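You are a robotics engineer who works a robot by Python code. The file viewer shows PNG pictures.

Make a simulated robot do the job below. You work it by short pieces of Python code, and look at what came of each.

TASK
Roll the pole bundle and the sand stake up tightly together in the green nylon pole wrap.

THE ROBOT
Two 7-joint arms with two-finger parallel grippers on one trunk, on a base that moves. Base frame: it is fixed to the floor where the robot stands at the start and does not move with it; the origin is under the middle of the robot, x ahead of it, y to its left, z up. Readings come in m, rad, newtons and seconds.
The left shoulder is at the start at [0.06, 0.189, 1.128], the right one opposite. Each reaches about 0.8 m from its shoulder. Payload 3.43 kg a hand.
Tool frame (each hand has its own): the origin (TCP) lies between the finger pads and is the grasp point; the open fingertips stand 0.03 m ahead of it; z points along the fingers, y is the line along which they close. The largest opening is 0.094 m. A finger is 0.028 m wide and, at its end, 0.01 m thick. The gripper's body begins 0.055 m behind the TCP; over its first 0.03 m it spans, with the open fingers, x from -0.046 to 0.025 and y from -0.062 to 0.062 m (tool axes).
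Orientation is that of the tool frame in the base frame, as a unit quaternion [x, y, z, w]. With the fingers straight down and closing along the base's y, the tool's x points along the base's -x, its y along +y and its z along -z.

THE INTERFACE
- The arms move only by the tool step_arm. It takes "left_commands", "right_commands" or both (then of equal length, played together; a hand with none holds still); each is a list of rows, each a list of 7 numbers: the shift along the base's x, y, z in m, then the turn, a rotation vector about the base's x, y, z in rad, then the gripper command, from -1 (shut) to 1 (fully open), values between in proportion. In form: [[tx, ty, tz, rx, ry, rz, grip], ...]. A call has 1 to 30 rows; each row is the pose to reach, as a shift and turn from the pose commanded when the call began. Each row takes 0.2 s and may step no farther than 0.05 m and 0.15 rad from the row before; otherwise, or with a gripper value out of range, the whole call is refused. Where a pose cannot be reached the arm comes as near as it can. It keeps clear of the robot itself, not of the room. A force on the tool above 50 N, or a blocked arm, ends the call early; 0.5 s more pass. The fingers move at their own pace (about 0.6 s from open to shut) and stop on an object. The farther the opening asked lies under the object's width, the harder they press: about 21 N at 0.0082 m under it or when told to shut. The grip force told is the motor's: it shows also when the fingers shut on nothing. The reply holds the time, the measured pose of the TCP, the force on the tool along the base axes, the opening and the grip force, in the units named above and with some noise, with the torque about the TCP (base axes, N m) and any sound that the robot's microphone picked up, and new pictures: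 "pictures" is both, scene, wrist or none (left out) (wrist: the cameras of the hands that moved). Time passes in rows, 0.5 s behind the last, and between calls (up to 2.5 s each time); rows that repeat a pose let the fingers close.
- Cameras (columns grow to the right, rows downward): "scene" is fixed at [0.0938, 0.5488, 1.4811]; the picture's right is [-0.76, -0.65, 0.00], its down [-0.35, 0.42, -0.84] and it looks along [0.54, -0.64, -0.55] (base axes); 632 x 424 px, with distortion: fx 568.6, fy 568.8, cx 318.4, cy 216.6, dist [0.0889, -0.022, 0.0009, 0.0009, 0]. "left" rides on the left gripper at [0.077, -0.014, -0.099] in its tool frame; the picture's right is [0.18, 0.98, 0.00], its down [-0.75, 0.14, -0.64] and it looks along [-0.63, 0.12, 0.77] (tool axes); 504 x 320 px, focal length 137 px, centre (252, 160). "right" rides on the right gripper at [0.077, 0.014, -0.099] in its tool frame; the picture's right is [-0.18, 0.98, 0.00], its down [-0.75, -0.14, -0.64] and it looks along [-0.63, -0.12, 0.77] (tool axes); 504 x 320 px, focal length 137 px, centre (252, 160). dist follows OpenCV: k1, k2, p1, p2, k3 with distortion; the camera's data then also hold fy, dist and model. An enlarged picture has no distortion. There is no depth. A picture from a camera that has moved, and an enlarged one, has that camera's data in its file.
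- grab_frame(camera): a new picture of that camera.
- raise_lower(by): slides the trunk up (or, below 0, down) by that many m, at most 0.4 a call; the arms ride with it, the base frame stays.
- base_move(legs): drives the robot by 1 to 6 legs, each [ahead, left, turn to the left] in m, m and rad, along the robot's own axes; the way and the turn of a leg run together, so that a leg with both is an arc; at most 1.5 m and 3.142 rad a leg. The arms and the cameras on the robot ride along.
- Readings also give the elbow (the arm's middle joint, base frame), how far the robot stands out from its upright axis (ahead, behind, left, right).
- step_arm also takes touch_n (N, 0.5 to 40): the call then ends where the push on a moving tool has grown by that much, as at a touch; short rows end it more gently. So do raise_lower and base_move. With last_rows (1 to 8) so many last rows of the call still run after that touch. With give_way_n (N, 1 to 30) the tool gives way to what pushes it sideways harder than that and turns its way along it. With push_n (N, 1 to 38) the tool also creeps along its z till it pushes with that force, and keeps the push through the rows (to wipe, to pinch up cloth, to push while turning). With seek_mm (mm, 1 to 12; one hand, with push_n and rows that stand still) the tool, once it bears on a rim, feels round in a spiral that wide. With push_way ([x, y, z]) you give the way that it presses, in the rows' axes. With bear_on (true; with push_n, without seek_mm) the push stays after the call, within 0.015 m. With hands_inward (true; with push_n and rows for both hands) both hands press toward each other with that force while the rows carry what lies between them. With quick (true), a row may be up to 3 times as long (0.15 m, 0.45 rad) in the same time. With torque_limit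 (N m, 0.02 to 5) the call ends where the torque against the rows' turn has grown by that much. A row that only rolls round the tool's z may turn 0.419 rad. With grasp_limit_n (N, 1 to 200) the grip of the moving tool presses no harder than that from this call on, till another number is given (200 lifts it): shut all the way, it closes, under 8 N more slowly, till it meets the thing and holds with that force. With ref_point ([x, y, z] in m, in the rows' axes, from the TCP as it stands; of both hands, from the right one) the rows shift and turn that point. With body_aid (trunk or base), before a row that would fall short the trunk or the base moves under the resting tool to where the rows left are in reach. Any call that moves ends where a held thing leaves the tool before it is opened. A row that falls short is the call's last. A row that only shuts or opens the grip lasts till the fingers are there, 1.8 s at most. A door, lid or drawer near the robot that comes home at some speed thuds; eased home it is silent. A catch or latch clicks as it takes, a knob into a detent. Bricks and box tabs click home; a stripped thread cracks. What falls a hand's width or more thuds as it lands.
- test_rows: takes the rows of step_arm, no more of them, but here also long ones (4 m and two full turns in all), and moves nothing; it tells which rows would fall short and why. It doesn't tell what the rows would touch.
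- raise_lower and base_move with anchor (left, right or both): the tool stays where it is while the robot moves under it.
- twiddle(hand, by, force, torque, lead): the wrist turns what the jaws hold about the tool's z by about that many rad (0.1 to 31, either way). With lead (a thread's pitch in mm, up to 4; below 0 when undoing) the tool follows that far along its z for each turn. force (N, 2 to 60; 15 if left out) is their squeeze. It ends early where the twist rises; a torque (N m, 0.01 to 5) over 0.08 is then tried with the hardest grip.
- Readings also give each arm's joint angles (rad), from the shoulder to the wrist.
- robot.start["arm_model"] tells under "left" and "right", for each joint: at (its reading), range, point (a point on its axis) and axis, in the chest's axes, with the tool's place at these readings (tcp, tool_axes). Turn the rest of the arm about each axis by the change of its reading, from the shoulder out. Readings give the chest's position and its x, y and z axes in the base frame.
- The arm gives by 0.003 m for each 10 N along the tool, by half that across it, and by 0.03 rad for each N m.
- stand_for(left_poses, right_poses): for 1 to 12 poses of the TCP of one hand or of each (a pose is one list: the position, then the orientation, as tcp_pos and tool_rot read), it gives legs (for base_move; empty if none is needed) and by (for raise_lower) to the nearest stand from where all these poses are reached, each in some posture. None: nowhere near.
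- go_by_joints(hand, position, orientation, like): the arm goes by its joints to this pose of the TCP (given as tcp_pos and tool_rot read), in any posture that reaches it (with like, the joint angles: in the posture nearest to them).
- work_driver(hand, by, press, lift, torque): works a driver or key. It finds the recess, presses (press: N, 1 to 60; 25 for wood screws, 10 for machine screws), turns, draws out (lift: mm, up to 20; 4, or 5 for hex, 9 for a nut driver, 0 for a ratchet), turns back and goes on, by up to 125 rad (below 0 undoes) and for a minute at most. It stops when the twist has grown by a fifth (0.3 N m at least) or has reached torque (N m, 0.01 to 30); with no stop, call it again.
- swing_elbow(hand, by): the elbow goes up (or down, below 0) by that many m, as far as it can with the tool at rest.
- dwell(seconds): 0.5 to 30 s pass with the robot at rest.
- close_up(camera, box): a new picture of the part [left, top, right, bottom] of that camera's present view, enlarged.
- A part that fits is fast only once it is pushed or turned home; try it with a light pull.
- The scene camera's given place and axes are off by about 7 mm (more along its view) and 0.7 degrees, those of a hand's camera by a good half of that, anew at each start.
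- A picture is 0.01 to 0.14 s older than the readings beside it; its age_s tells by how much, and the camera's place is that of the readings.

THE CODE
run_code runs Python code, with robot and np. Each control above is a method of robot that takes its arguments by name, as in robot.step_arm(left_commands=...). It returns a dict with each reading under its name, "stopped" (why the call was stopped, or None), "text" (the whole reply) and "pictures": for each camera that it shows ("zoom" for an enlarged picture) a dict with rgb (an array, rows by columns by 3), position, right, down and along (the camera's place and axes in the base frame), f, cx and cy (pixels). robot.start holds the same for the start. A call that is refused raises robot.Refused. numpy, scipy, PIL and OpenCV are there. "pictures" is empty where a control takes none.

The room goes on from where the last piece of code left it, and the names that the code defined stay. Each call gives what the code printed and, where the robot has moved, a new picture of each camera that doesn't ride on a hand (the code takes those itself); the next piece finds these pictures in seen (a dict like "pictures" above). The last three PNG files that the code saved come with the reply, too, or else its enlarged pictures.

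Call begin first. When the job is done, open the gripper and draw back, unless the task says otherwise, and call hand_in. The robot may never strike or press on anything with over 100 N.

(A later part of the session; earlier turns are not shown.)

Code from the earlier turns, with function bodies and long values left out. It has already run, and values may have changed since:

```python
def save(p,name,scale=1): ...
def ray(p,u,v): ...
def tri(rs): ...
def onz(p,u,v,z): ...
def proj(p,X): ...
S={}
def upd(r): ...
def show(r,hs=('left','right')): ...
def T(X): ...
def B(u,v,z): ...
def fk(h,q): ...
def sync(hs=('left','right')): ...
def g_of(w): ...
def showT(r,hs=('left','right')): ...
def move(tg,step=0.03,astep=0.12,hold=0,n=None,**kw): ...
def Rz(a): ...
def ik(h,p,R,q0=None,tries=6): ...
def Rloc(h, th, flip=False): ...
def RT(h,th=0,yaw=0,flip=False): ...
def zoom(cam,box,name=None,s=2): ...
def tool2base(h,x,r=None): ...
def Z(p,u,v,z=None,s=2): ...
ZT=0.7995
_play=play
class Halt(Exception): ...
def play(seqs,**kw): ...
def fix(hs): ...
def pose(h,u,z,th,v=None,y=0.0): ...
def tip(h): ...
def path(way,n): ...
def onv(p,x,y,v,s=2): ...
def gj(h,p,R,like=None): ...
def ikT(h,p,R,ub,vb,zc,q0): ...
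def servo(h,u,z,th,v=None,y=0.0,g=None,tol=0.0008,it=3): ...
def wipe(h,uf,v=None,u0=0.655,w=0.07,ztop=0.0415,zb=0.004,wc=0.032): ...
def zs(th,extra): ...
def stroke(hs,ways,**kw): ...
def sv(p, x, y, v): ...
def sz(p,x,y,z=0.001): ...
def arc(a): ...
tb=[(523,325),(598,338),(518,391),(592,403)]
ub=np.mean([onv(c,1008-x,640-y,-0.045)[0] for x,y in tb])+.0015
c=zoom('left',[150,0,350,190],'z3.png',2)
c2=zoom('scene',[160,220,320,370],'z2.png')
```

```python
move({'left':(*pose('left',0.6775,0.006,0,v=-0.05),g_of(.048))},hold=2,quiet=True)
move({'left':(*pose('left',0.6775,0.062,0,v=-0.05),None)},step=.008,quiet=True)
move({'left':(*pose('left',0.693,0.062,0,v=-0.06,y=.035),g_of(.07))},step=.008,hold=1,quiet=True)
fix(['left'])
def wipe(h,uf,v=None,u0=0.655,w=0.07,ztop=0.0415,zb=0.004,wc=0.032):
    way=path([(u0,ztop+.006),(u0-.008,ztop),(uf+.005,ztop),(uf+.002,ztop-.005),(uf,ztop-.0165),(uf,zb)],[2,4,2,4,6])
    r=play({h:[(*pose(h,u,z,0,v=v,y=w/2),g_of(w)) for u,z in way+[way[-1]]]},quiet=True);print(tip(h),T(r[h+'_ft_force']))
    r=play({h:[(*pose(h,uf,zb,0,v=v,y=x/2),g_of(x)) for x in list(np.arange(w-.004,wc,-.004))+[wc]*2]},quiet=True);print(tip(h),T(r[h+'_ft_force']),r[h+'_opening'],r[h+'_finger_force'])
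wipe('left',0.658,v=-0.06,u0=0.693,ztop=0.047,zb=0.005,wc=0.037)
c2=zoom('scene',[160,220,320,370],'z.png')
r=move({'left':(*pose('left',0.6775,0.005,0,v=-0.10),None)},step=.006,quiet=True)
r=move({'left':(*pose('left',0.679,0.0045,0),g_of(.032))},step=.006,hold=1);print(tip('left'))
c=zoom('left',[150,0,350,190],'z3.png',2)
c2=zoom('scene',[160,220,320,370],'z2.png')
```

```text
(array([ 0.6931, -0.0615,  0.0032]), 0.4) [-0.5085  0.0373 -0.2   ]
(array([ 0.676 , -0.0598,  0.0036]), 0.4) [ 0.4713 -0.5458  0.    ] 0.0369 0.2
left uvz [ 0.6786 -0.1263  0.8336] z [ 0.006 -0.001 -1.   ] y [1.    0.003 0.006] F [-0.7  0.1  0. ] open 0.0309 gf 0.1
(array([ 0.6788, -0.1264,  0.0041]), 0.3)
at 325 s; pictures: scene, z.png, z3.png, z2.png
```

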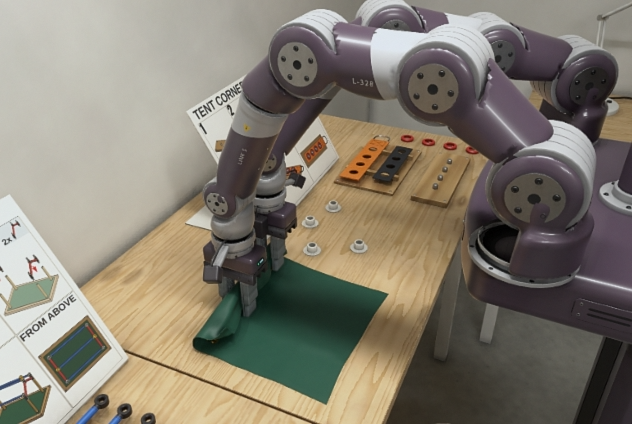

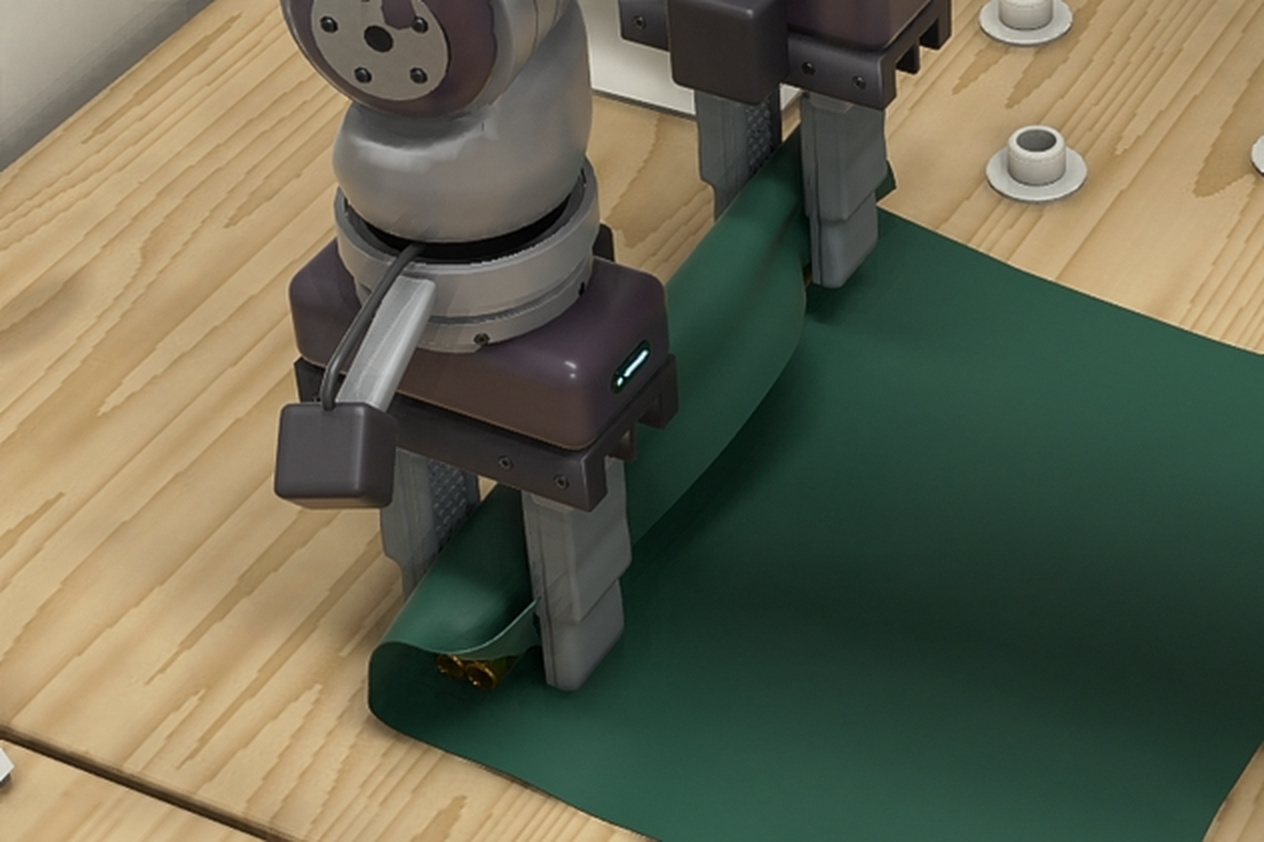

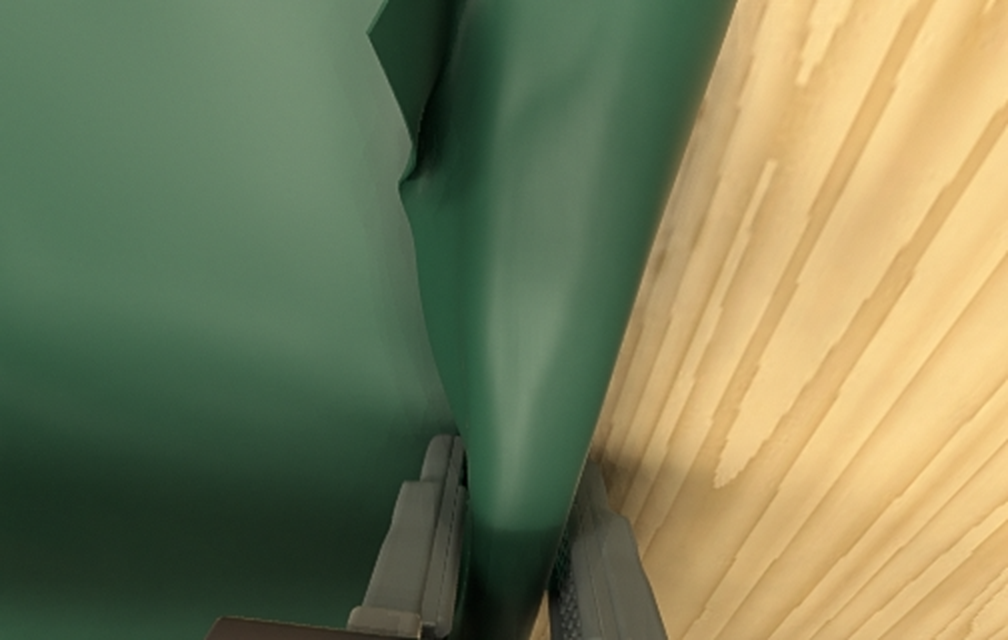

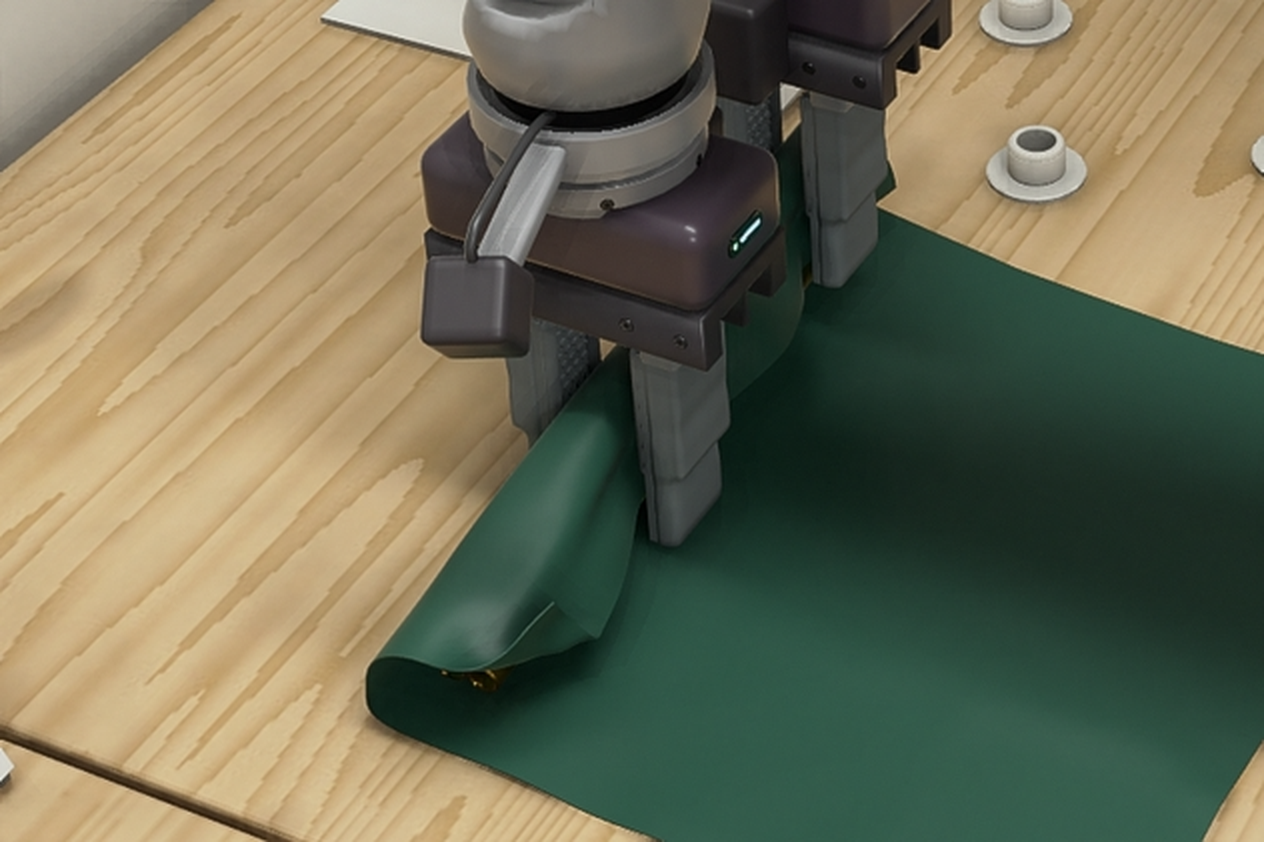

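```python
def sray(p,x,y):
    o,d=ray(p,x/2,y/2);return o+B(0.0044,-0.0107,0),d
def tr(ps,a,ph,b):
    X,e=tri([sray(ps,*a),ray(ph,b[0]/2,b[1]/2)]);return (T(X)-[0,0,ZT]).round(4),round(e[0],4)
print(tr(c2,(552,603),c,(368,36)),tr(c2,(599,638),c,(400,187)))
c3=zoom('scene',[200,300,260,360],'z3.png')
```

```text
(array([ 0.6449, -0.0404,  0.0493]), np.float64(0.0015)) (array([ 0.6439, -0.0575,  0.0208]), np.float64(0.0007))
at 325 s; pictures: z3.png
```

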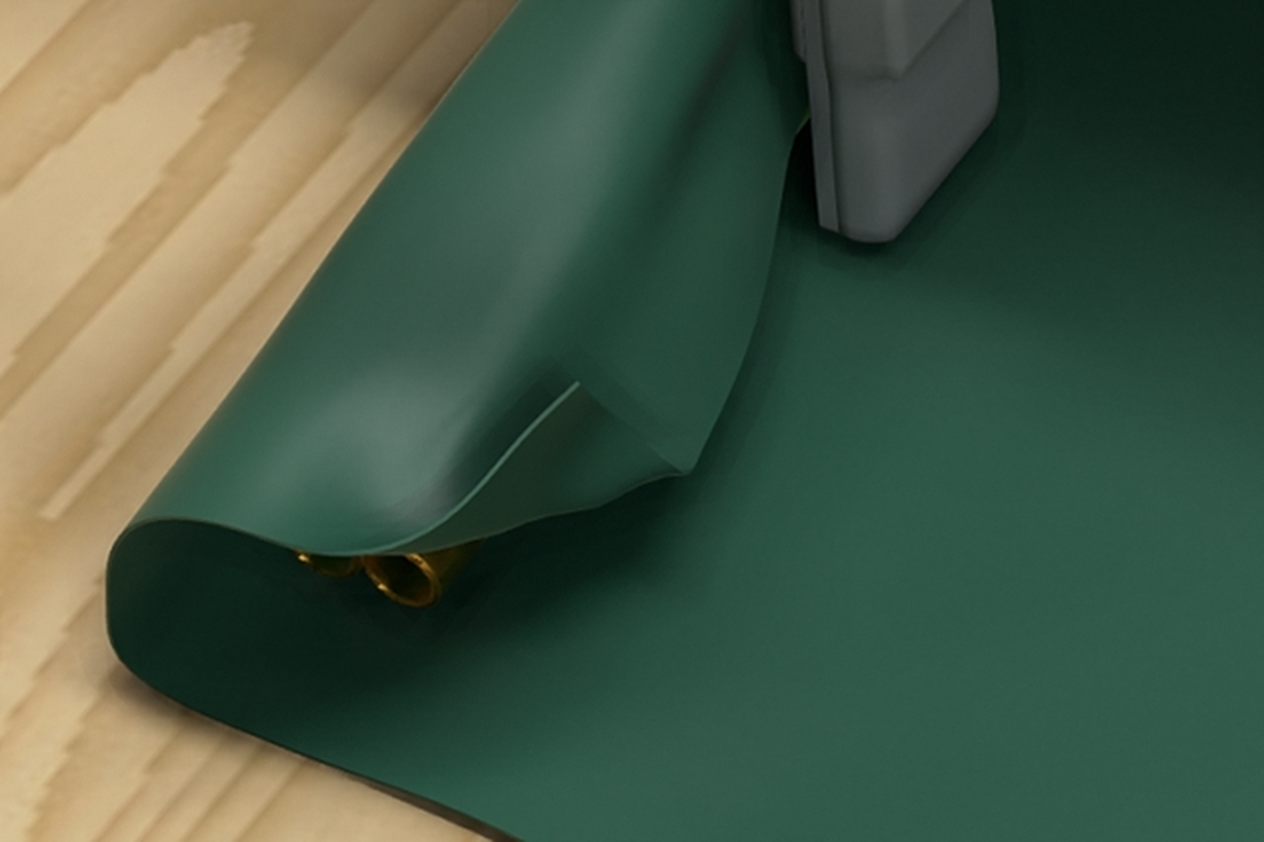

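```python
move({'left':(*pose('left',0.679,0.006,0),g_of(.044))},hold=2,quiet=True)
move({'left':(*pose('left',0.679,0.07,0),None)},step=.008,quiet=True)
move({'left':(*pose('left',0.678,0.07,0,v=-0.065,y=.035),g_of(.07))},step=.008,hold=1,quiet=True)
c2=zoom('scene',[160,220,320,370],'z.png')
fix(['left'])
way=path([(0.678,0.07,-.065),(0.676,0.048,-.062),(0.656,0.045,-.042),(0.651,0.03,-.028),(0.650,0.010,-.022),(0.668,0.008,-.022)],[4,5,4,5,4])
r=play({'left':[(*pose('left',u,z,0,v=v,y=.035),g_of(.07)) for u,z,v in way+[way[-1]]]})
c=zoom('left',[150,0,350,190],'z3.png',2)
c2=zoom('scene',[160,220,320,370],'z2.png')
```

```text
left uvz [ 0.7035 -0.0229  0.8375] z [-0.002  0.003 -1.   ] y [ 1.     0.003 -0.002] F [-1.   0.2 -0.2] open 0.0701 gf 0.1
at 336 s; pictures: scene, z.png, z3.png, z2.png
```

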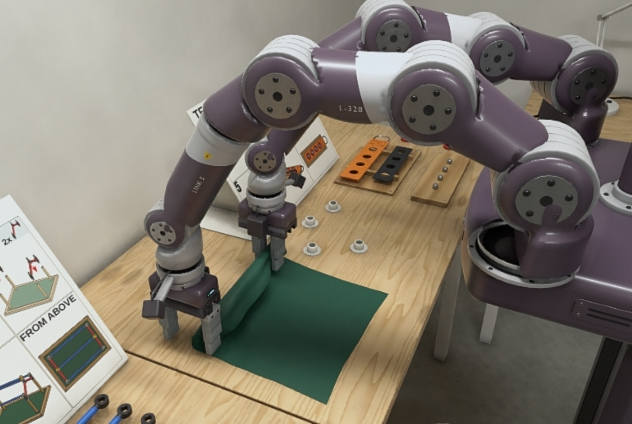

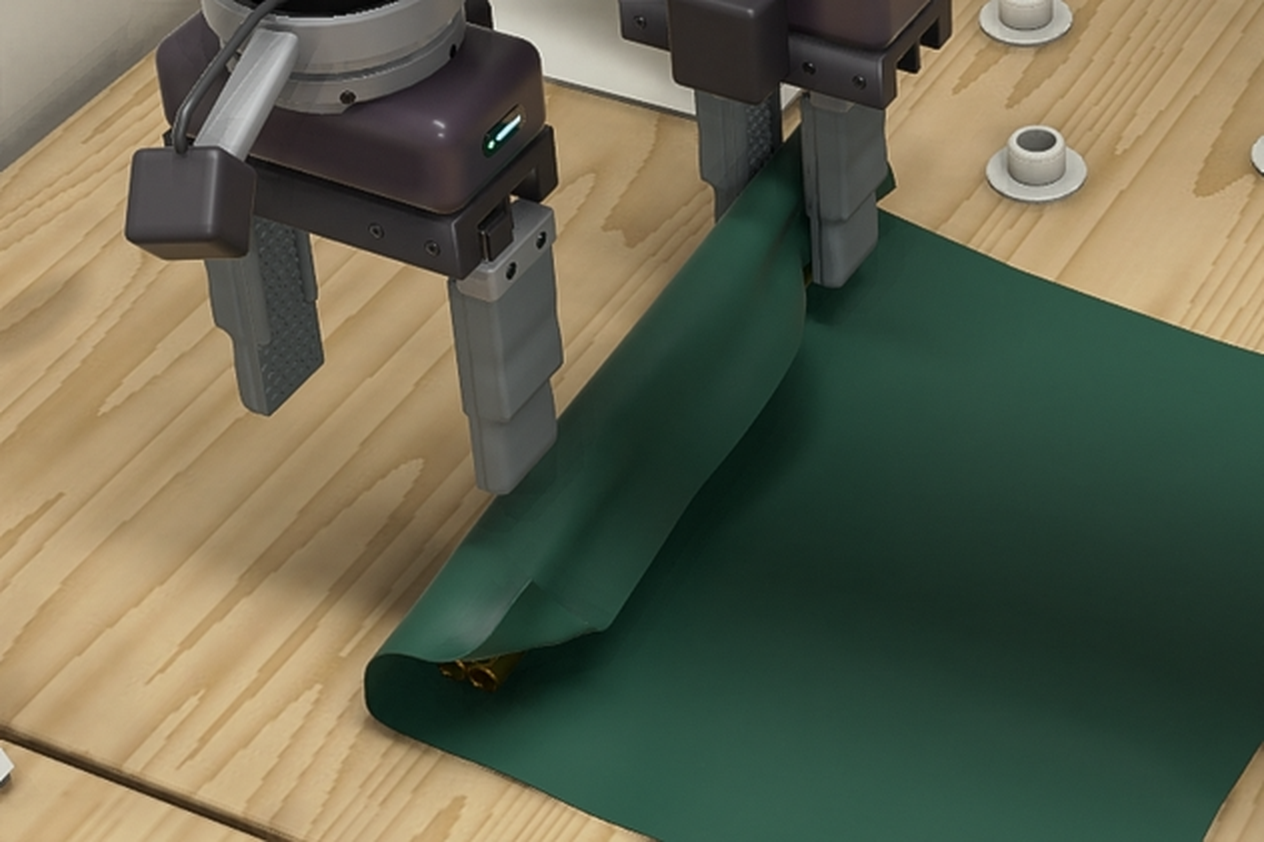

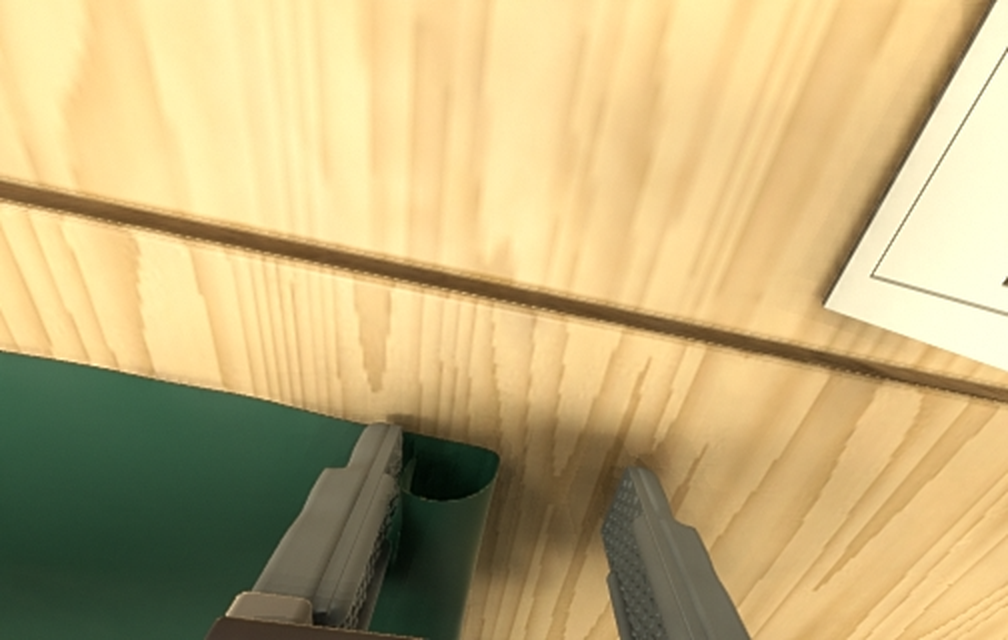

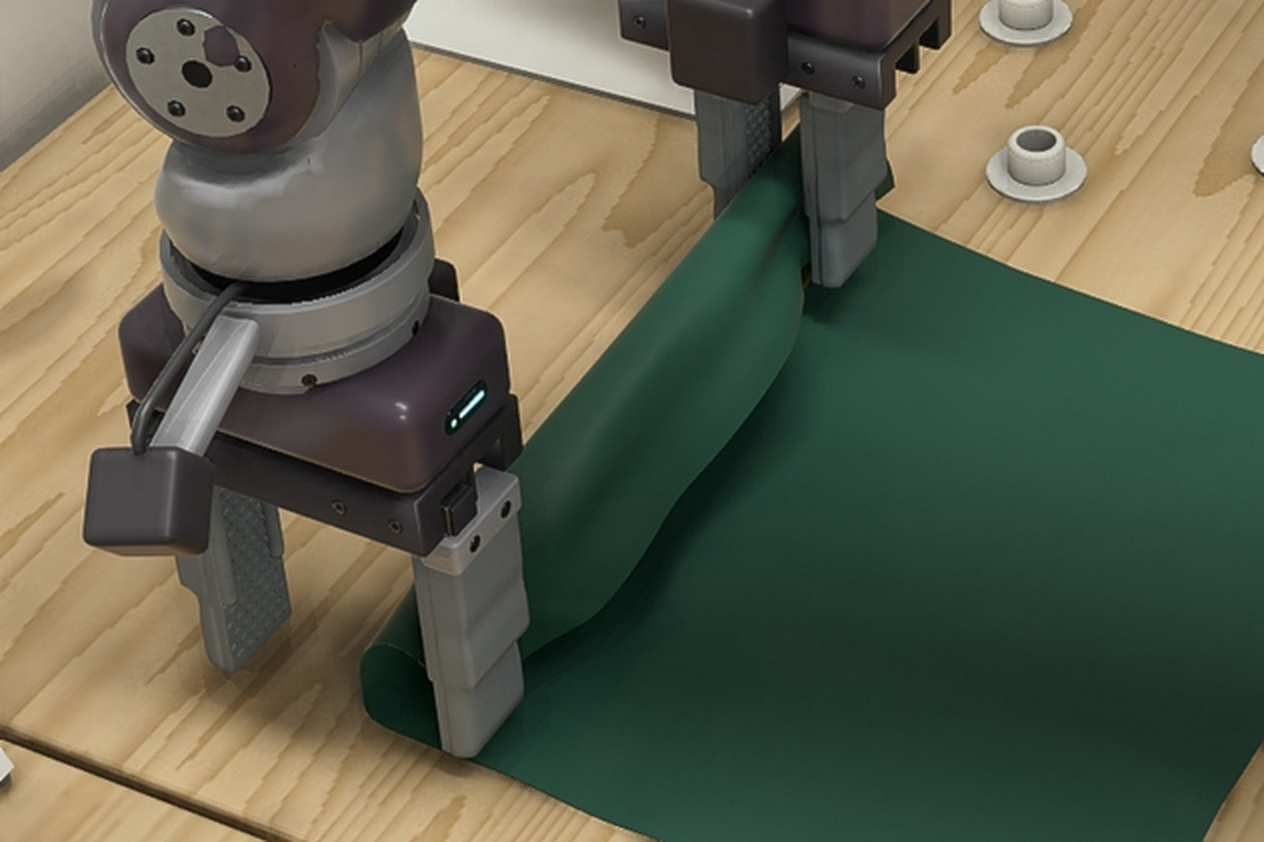

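```python
seq=[(*pose('left',u,0.007,0,v=-0.022,y=.035),g_of(.07)) for u in(0.663,0.657)]
seq+=[(*pose('left',0.657,0.006,0,v=-0.022,y=x/2),g_of(x)) for x in np.arange(.066,.041,-.004)]
r=play({'left':seq+[seq[-1]]},quiet=True)
c2=zoom('scene',[160,220,320,370],'z.png')
r=move({'left':(*pose('left',0.678,0.0055,0,v=-0.10),g_of(.042))},step=.006,quiet=True)
r=move({'left':(*pose('left',0.679,0.0045,0),g_of(.032))},step=.006,hold=1);print(tip('left'))
c=zoom('left',[150,0,350,190],'z3.png',2)
c2=zoom('scene',[160,220,320,370],'z2.png')
```

```text
left uvz [ 0.679  -0.129   0.8337] z [-0.003  0.    -1.   ] y [ 1.     0.    -0.003] F [ 0.1 -1.7 -0.1] open 0.0323 gf 0.1
(array([ 0.679 , -0.1289,  0.0042]), -0.2)
at 343 s; pictures: scene, z.png, z3.png, z2.png
```

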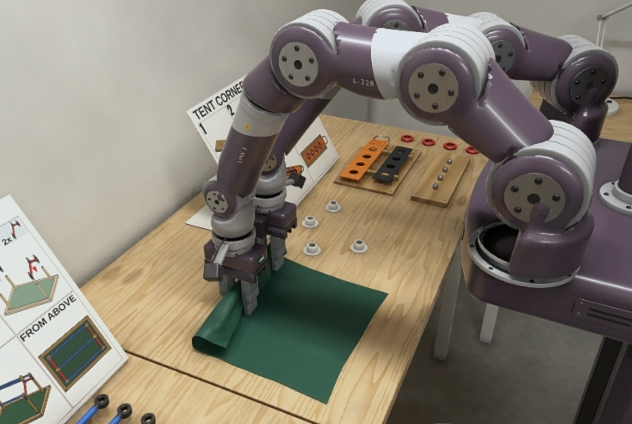

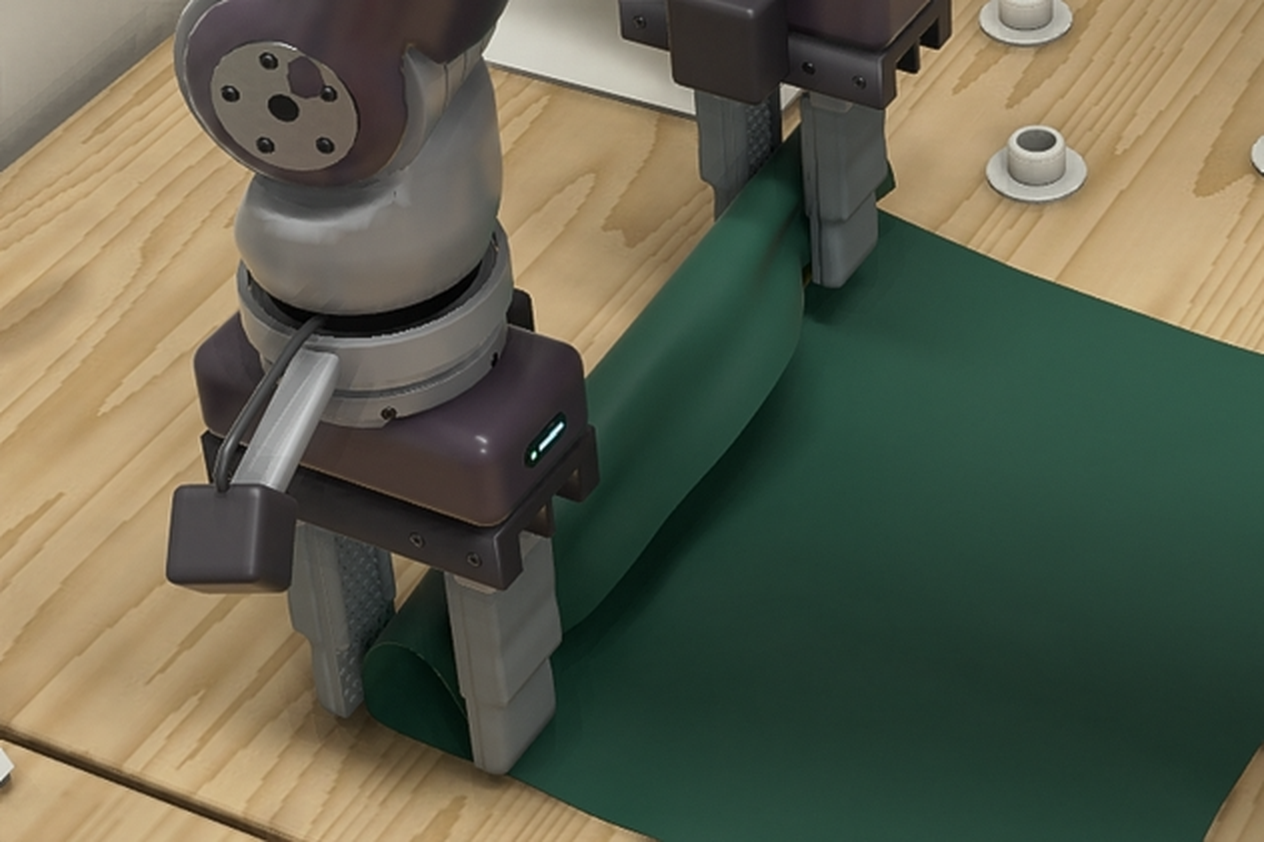

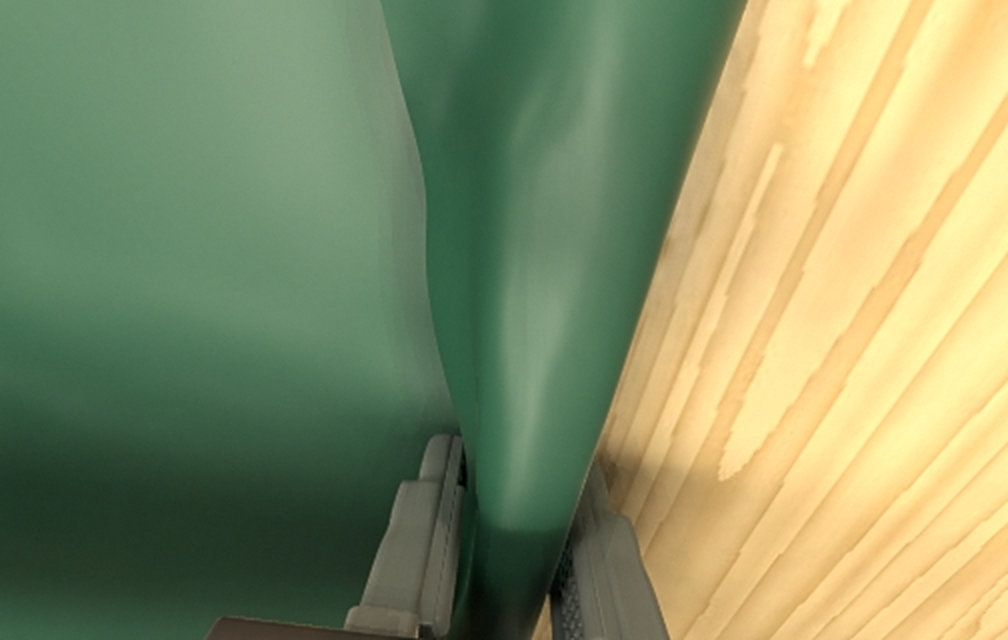

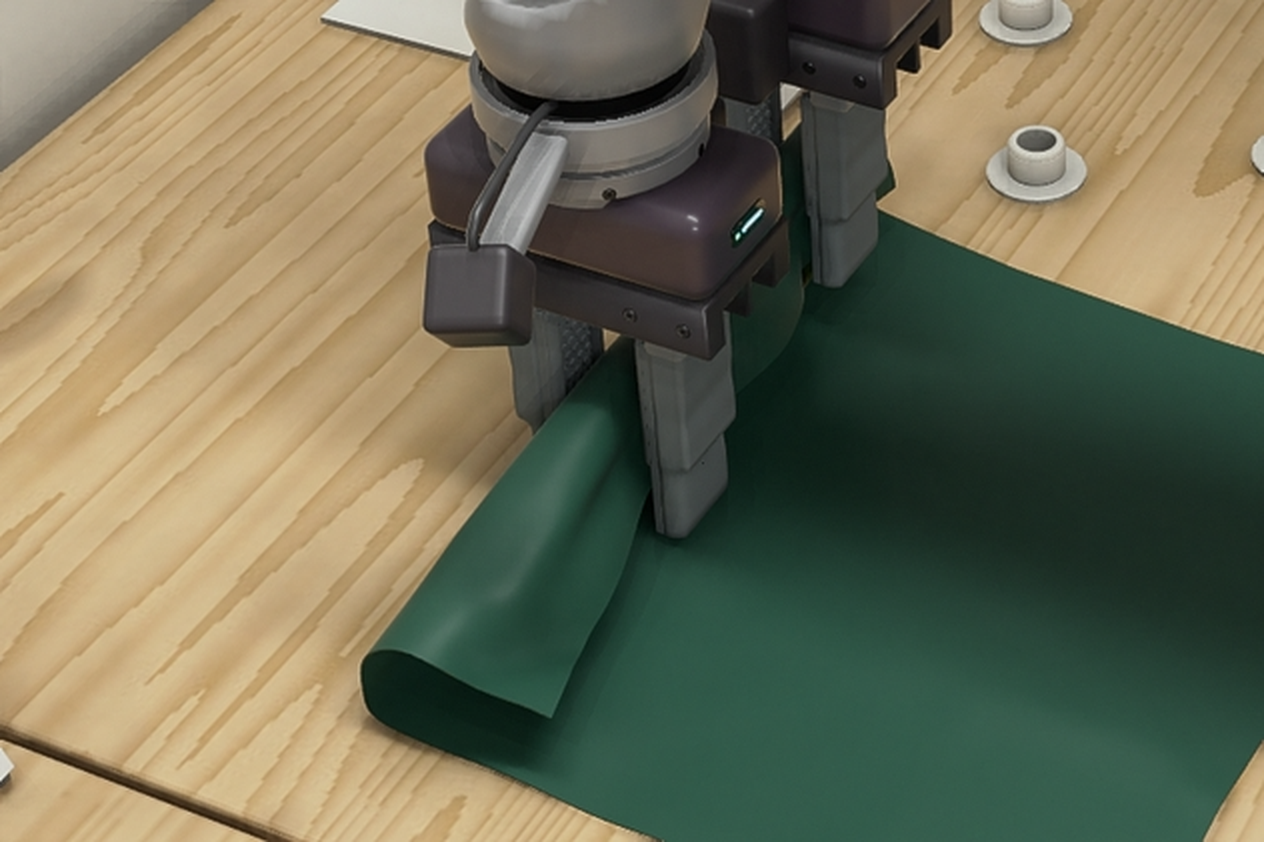

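```python
servo('left',0.679,0.0037,0);print(tip('left'))
r=move({'left':(None,None,-1)},hold=4,grasp_limit_n=14)
sync(['right'])
move({'right':(*pose('right',0.679,0.0135,0),None)},step=.003,hold=1);print(tip('right'))
move({'right':(None,None,g_of(.033))},hold=2)
move({'left':(*pose('left',0.679,0.006,0),-1),'right':(*pose('right',0.679,0.006,0),None)},step=.003,hold=1)
c2=zoom('scene',[160,220,320,370],'z.png')
ths=np.arange(3,58,3)
ways=[(0.679,0.006+0.0227*np.sin(np.radians(th))+0.010*min(1,th/50),th) for th in ths]
def stroke2(ways): return play({'left':[(*pose('left',*w),-1) for w in ways],'right':[(*pose('right',*w),g_of(.033)) for w in ways]})
r=stroke2(ways[:12]+[ways[11]]);print(tip('left'),tip('right'))
c3=zoom('scene',[160,220,320,370],'z3.png')
if r['left_opening']>0.024:
    r=stroke2(ways[12:]+[ways[-1]]);print(tip('left'),tip('right'),r['right_joint angles'])
c2=zoom('scene',[160,220,320,370],'z2.png')
```

```text
(array([ 0.6795, -0.1264,  0.0029]), -0.2)
left uvz [ 0.6786 -0.127   0.834 ] z [ 0.  0. -1.] y [ 1.    -0.001  0.   ] F [-1.7  0.7  1.8] open 0.0259 gf 11.7
right uvz [ 0.6771 -0.2361  0.845 ] z [-0.003  0.    -1.   ] y [-1.     0.004  0.003] F [ 2.7 -0.7  0.6] open 0.0255 gf 13.2
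(array([ 0.677 , -0.2361,  0.0155]), -0.2)
right uvz [ 0.6772 -0.2356  0.845 ] z [-0.003  0.    -1.   ] y [-1.    -0.     0.003] F [-0.1 -0.2 -0.4] open 0.0327 gf 0.0
left uvz [ 0.6806 -0.1272  0.835 ] z [ 0.003 -0.    -1.   ] y [1.    0.002 0.003] F [-0.3  0.5 -1.5] open 0.0254 gf 12.9
right uvz [ 0.677  -0.2354  0.8365] z [-0.004  0.002 -1.   ] y [-1.    -0.     0.004] F [-0.1  1.2  0.5] open 0.0327 gf 0.1
left uvz [ 0.6628 -0.1268  0.8509] z [ 0.587  0.001 -0.81 ] y [ 0.81  -0.001  0.587] F [-0.4 -0.8 -1. ] open 0.0255 gf 11.8
right uvz [ 0.6586 -0.2348  0.85  ] z [ 0.585 -0.    -0.811] y [-0.811 -0.007 -0.585] F [ 0.3 -0.2  0.4] open 0.0327 gf 0.0
(array([ 0.6804, -0.1268,  0.0271]), 35.9) (array([ 0.6762, -0.2348,  0.0262]), 35.8)
left uvz [ 0.6555 -0.126   0.8514] z [ 0.839  0.001 -0.544] y [0.544 0.002 0.839] F [-0.2  0.1 -0.3] open 0.0255 gf 12.3
right uvz [ 0.6527 -0.2352  0.8517] z [ 0.836 -0.008 -0.548] y [-0.548 -0.003 -0.836] F [ 0.3 -0.2 -0.5] open 0.0327 gf 0.1
(array([ 0.6807, -0.1259,  0.0356]), 57.0) (array([ 0.6778, -0.2354,  0.0358]), 56.8) [-0.859, 0.85, 0.66, 1.475, -2.183, 0.897, 1.412]
at 355 s; pictures: scene, z.png, z3.png, z2.png
```

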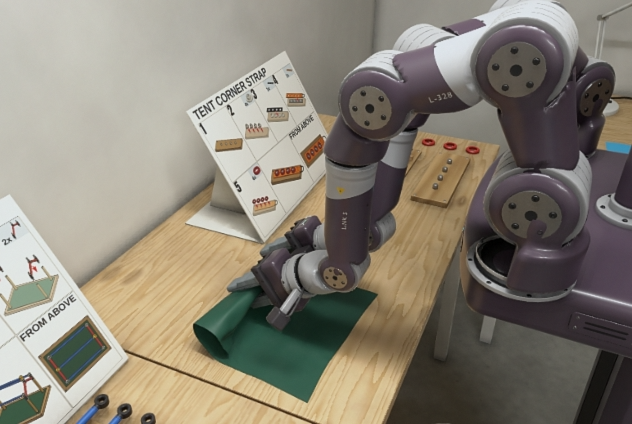

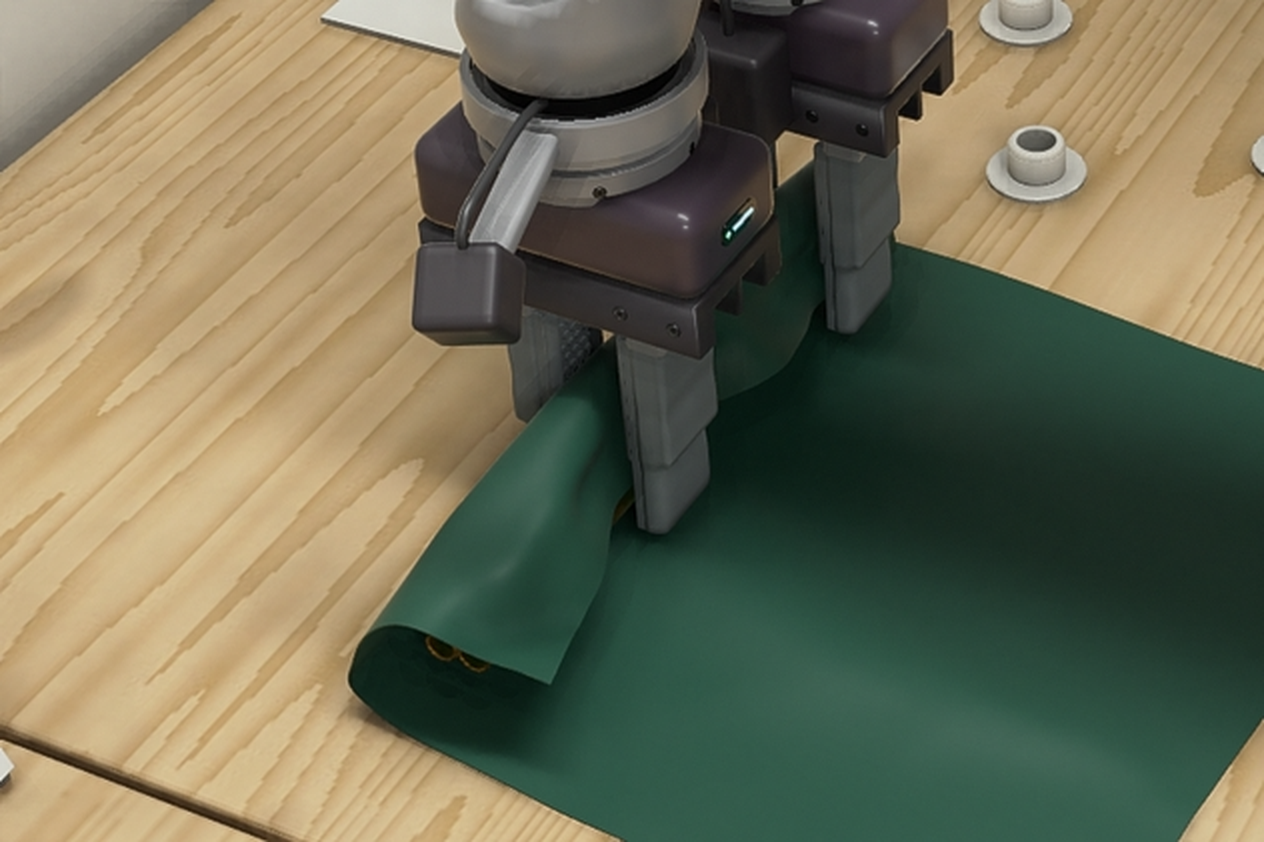

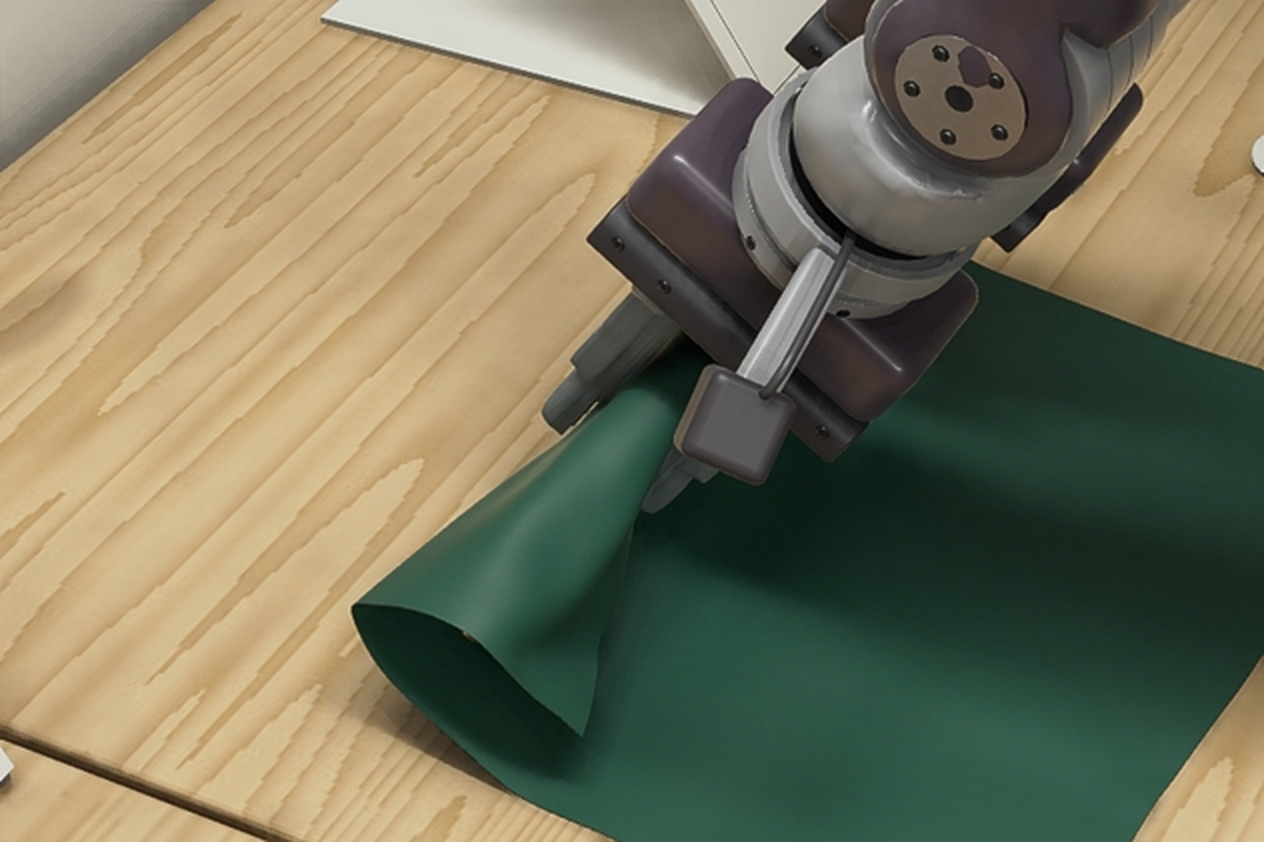

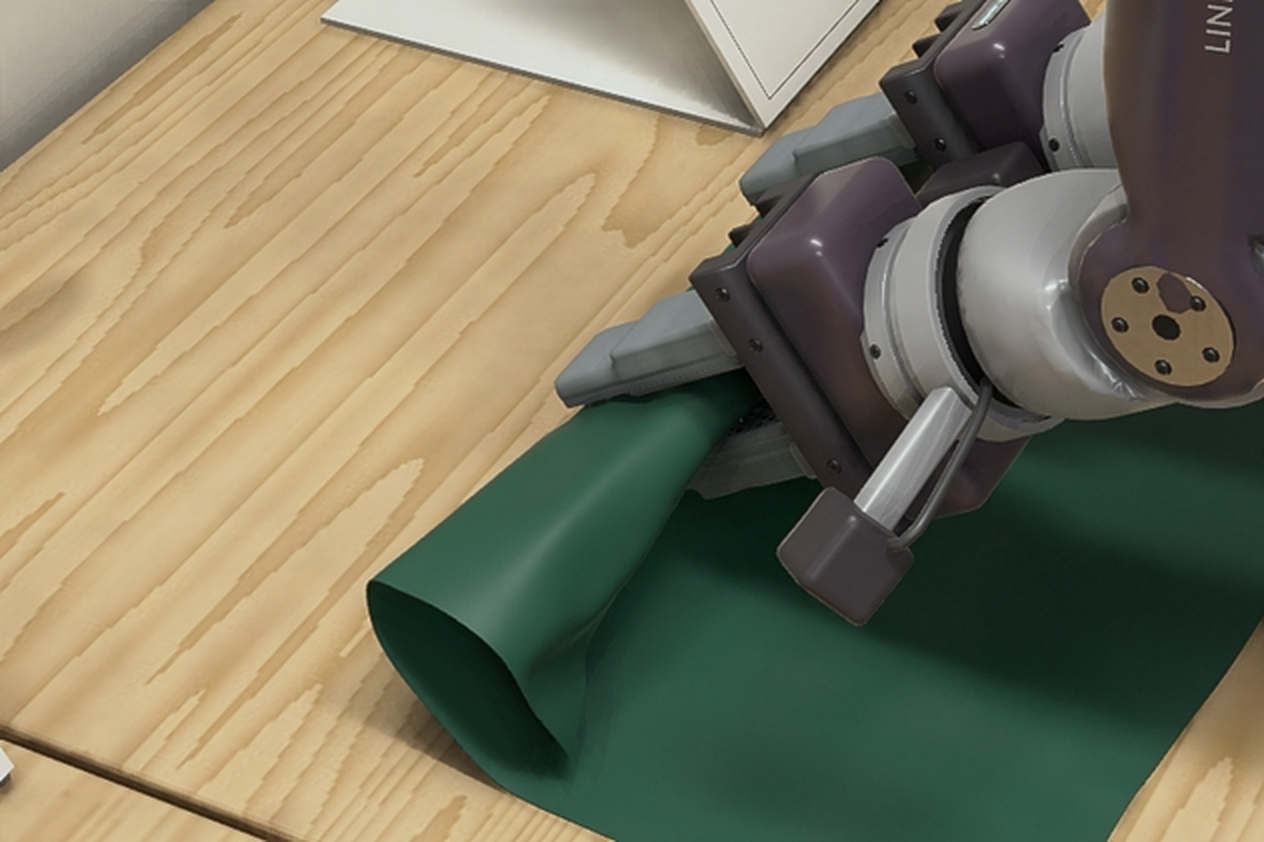

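```python
move({'right':(*pose('right',0.679,0.0358,57),g_of(.044))},hold=1,quiet=True)
t=np.radians(57)
move({'right':(*pose('right',0.679-.065*np.sin(t),0.0358+.065*np.cos(t),52),None)},step=.01,quiet=True)
move({'right':(*pose('right',0.62,0.12,25,v=-0.245),None)},step=.015,astep=.08,quiet=True)
move({'right':(*pose('right',0.63,0.10,0,v=-0.245),g_of(.07))},step=.015,astep=.08,quiet=True)
cr=zoom('right',[130,30,370,200],'z.png')
ways=path([(0.679,0.035,57),(0.676,0.040,80),(0.660,0.0345,80)],[8,6])
seq={'left':[(*pose('left',*w),-1) for w in ways+[ways[-1]]]}
_play(seq,test=True)
r=play(seq,touch_n=5);print(tip('left'),r['left_joint angles'])
cr=zoom('right',[130,30,370,200],'z3.png')
c2=zoom('scene',[160,220,320,370],'z2.png')
```

```text
every row is in reach
left uvz [ 0.63   -0.127   0.8394] z [ 0.984  0.    -0.178] y [0.178 0.001 0.984] F [ 0.3  0.4 -1.3] open 0.0254 gf 12.5
(array([ 0.6595, -0.127 ,  0.0346]), 79.7) [-0.003, 0.73, 1.463, 1.199, 0.003, -1.644, -1.571]
at 364 s; pictures: scene, z.png, z3.png, z2.png
```

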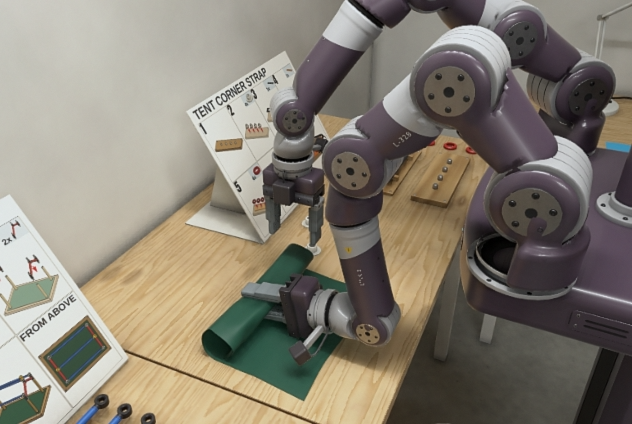

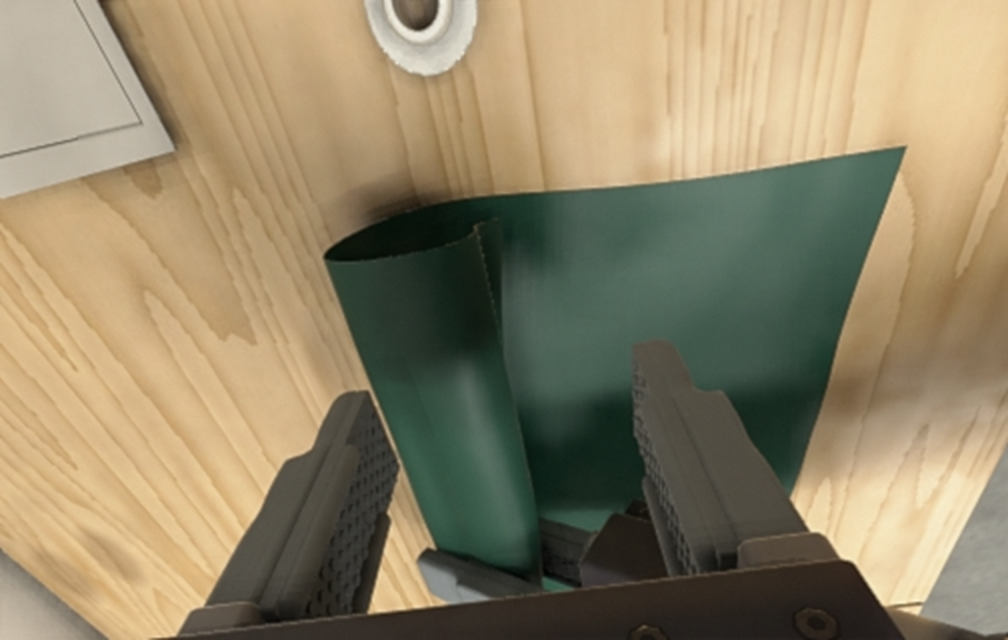

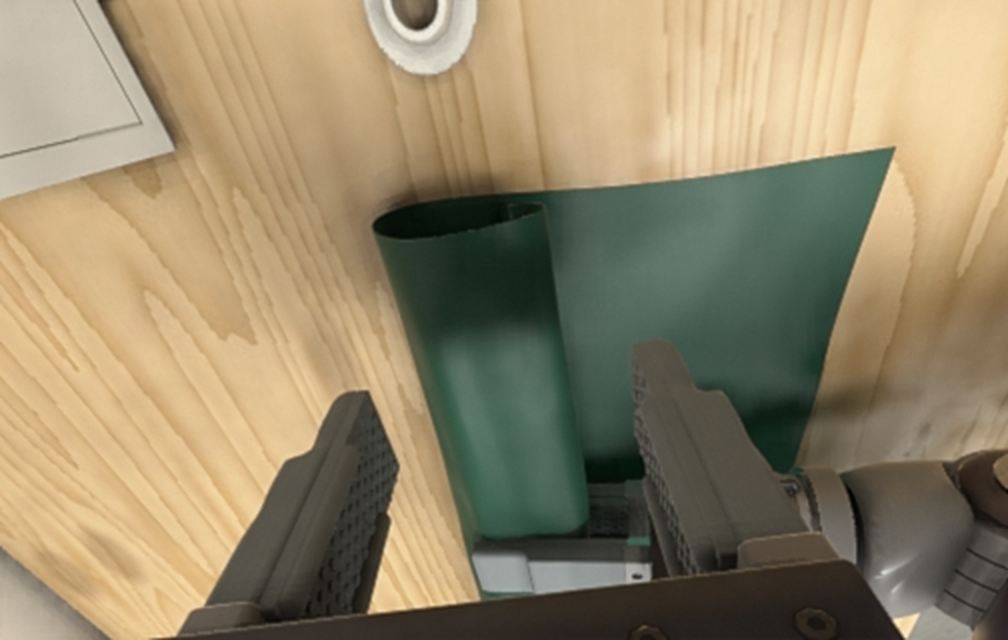

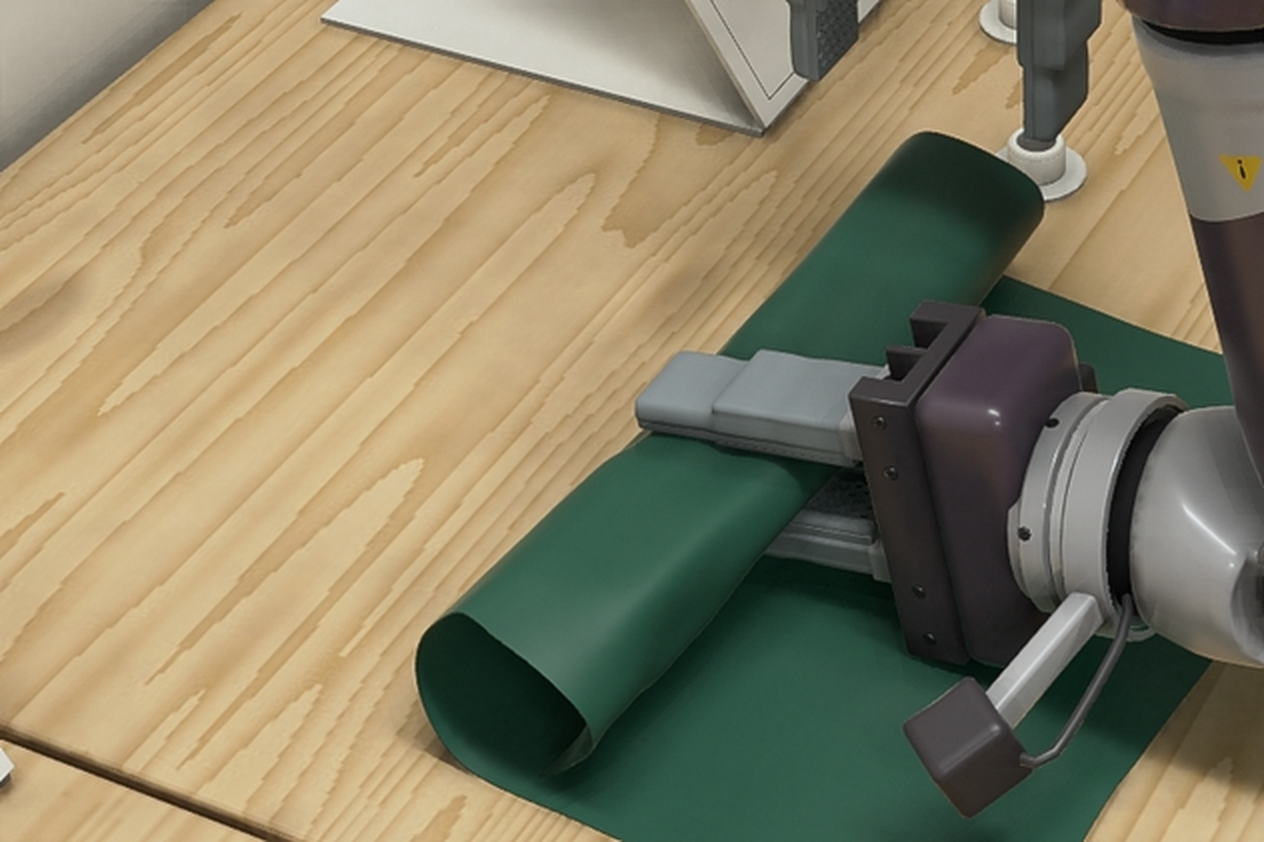

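```python
def cpose(h,cu,cz,th,depth,v=None):
    """fingers centred on the roll's middle (cu,cz), tips 'depth' past it"""
    t=np.radians(th);return pose(h,cu+depth*np.sin(t),cz-depth*np.cos(t),th,v=v)
CU,CZ=0.636,0.039
for v in(-0.172,-0.18,-0.19):
  for th in(-10,):
    seq={'right':[(*cpose('right',CU+.003,CZ,th,d,v=v),g_of(.066)) for d in(-.05,-.025,0,.01,.02)]}
    print(v,th,end=' ');_play(seq,test=True)
```

```text
-0.172 -10 right hand would fall short: row 1, 2, 3, 4, 5 (row 1: joint 6 at its end (1 is at the shoulder); short by 0.025 m and 0.052 rad; the last pose is in reach with the trunk moved by 0.05 m; with body_aid the robot looks for a place from which the rows are in reach)
-0.18 -10 right hand would fall short: row 1, 2, 3, 4 (row 1: joint 6 at its end (1 is at the shoulder); short by 0.021 m and 0.052 rad; another posture of the arm reaches the last pose; with body_aid the robot looks for a place from which the rows are in reach)
-0.19 -10 right hand would fall short: row 1, 2, 3 (row 1: joint 6 at its end (1 is at the shoulder); short by 0.016 m and 0.052 rad; another posture of the arm reaches the last pose; with body_aid the robot looks for a place from which the rows are in reach)
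at 364 s; pictures: scene
```

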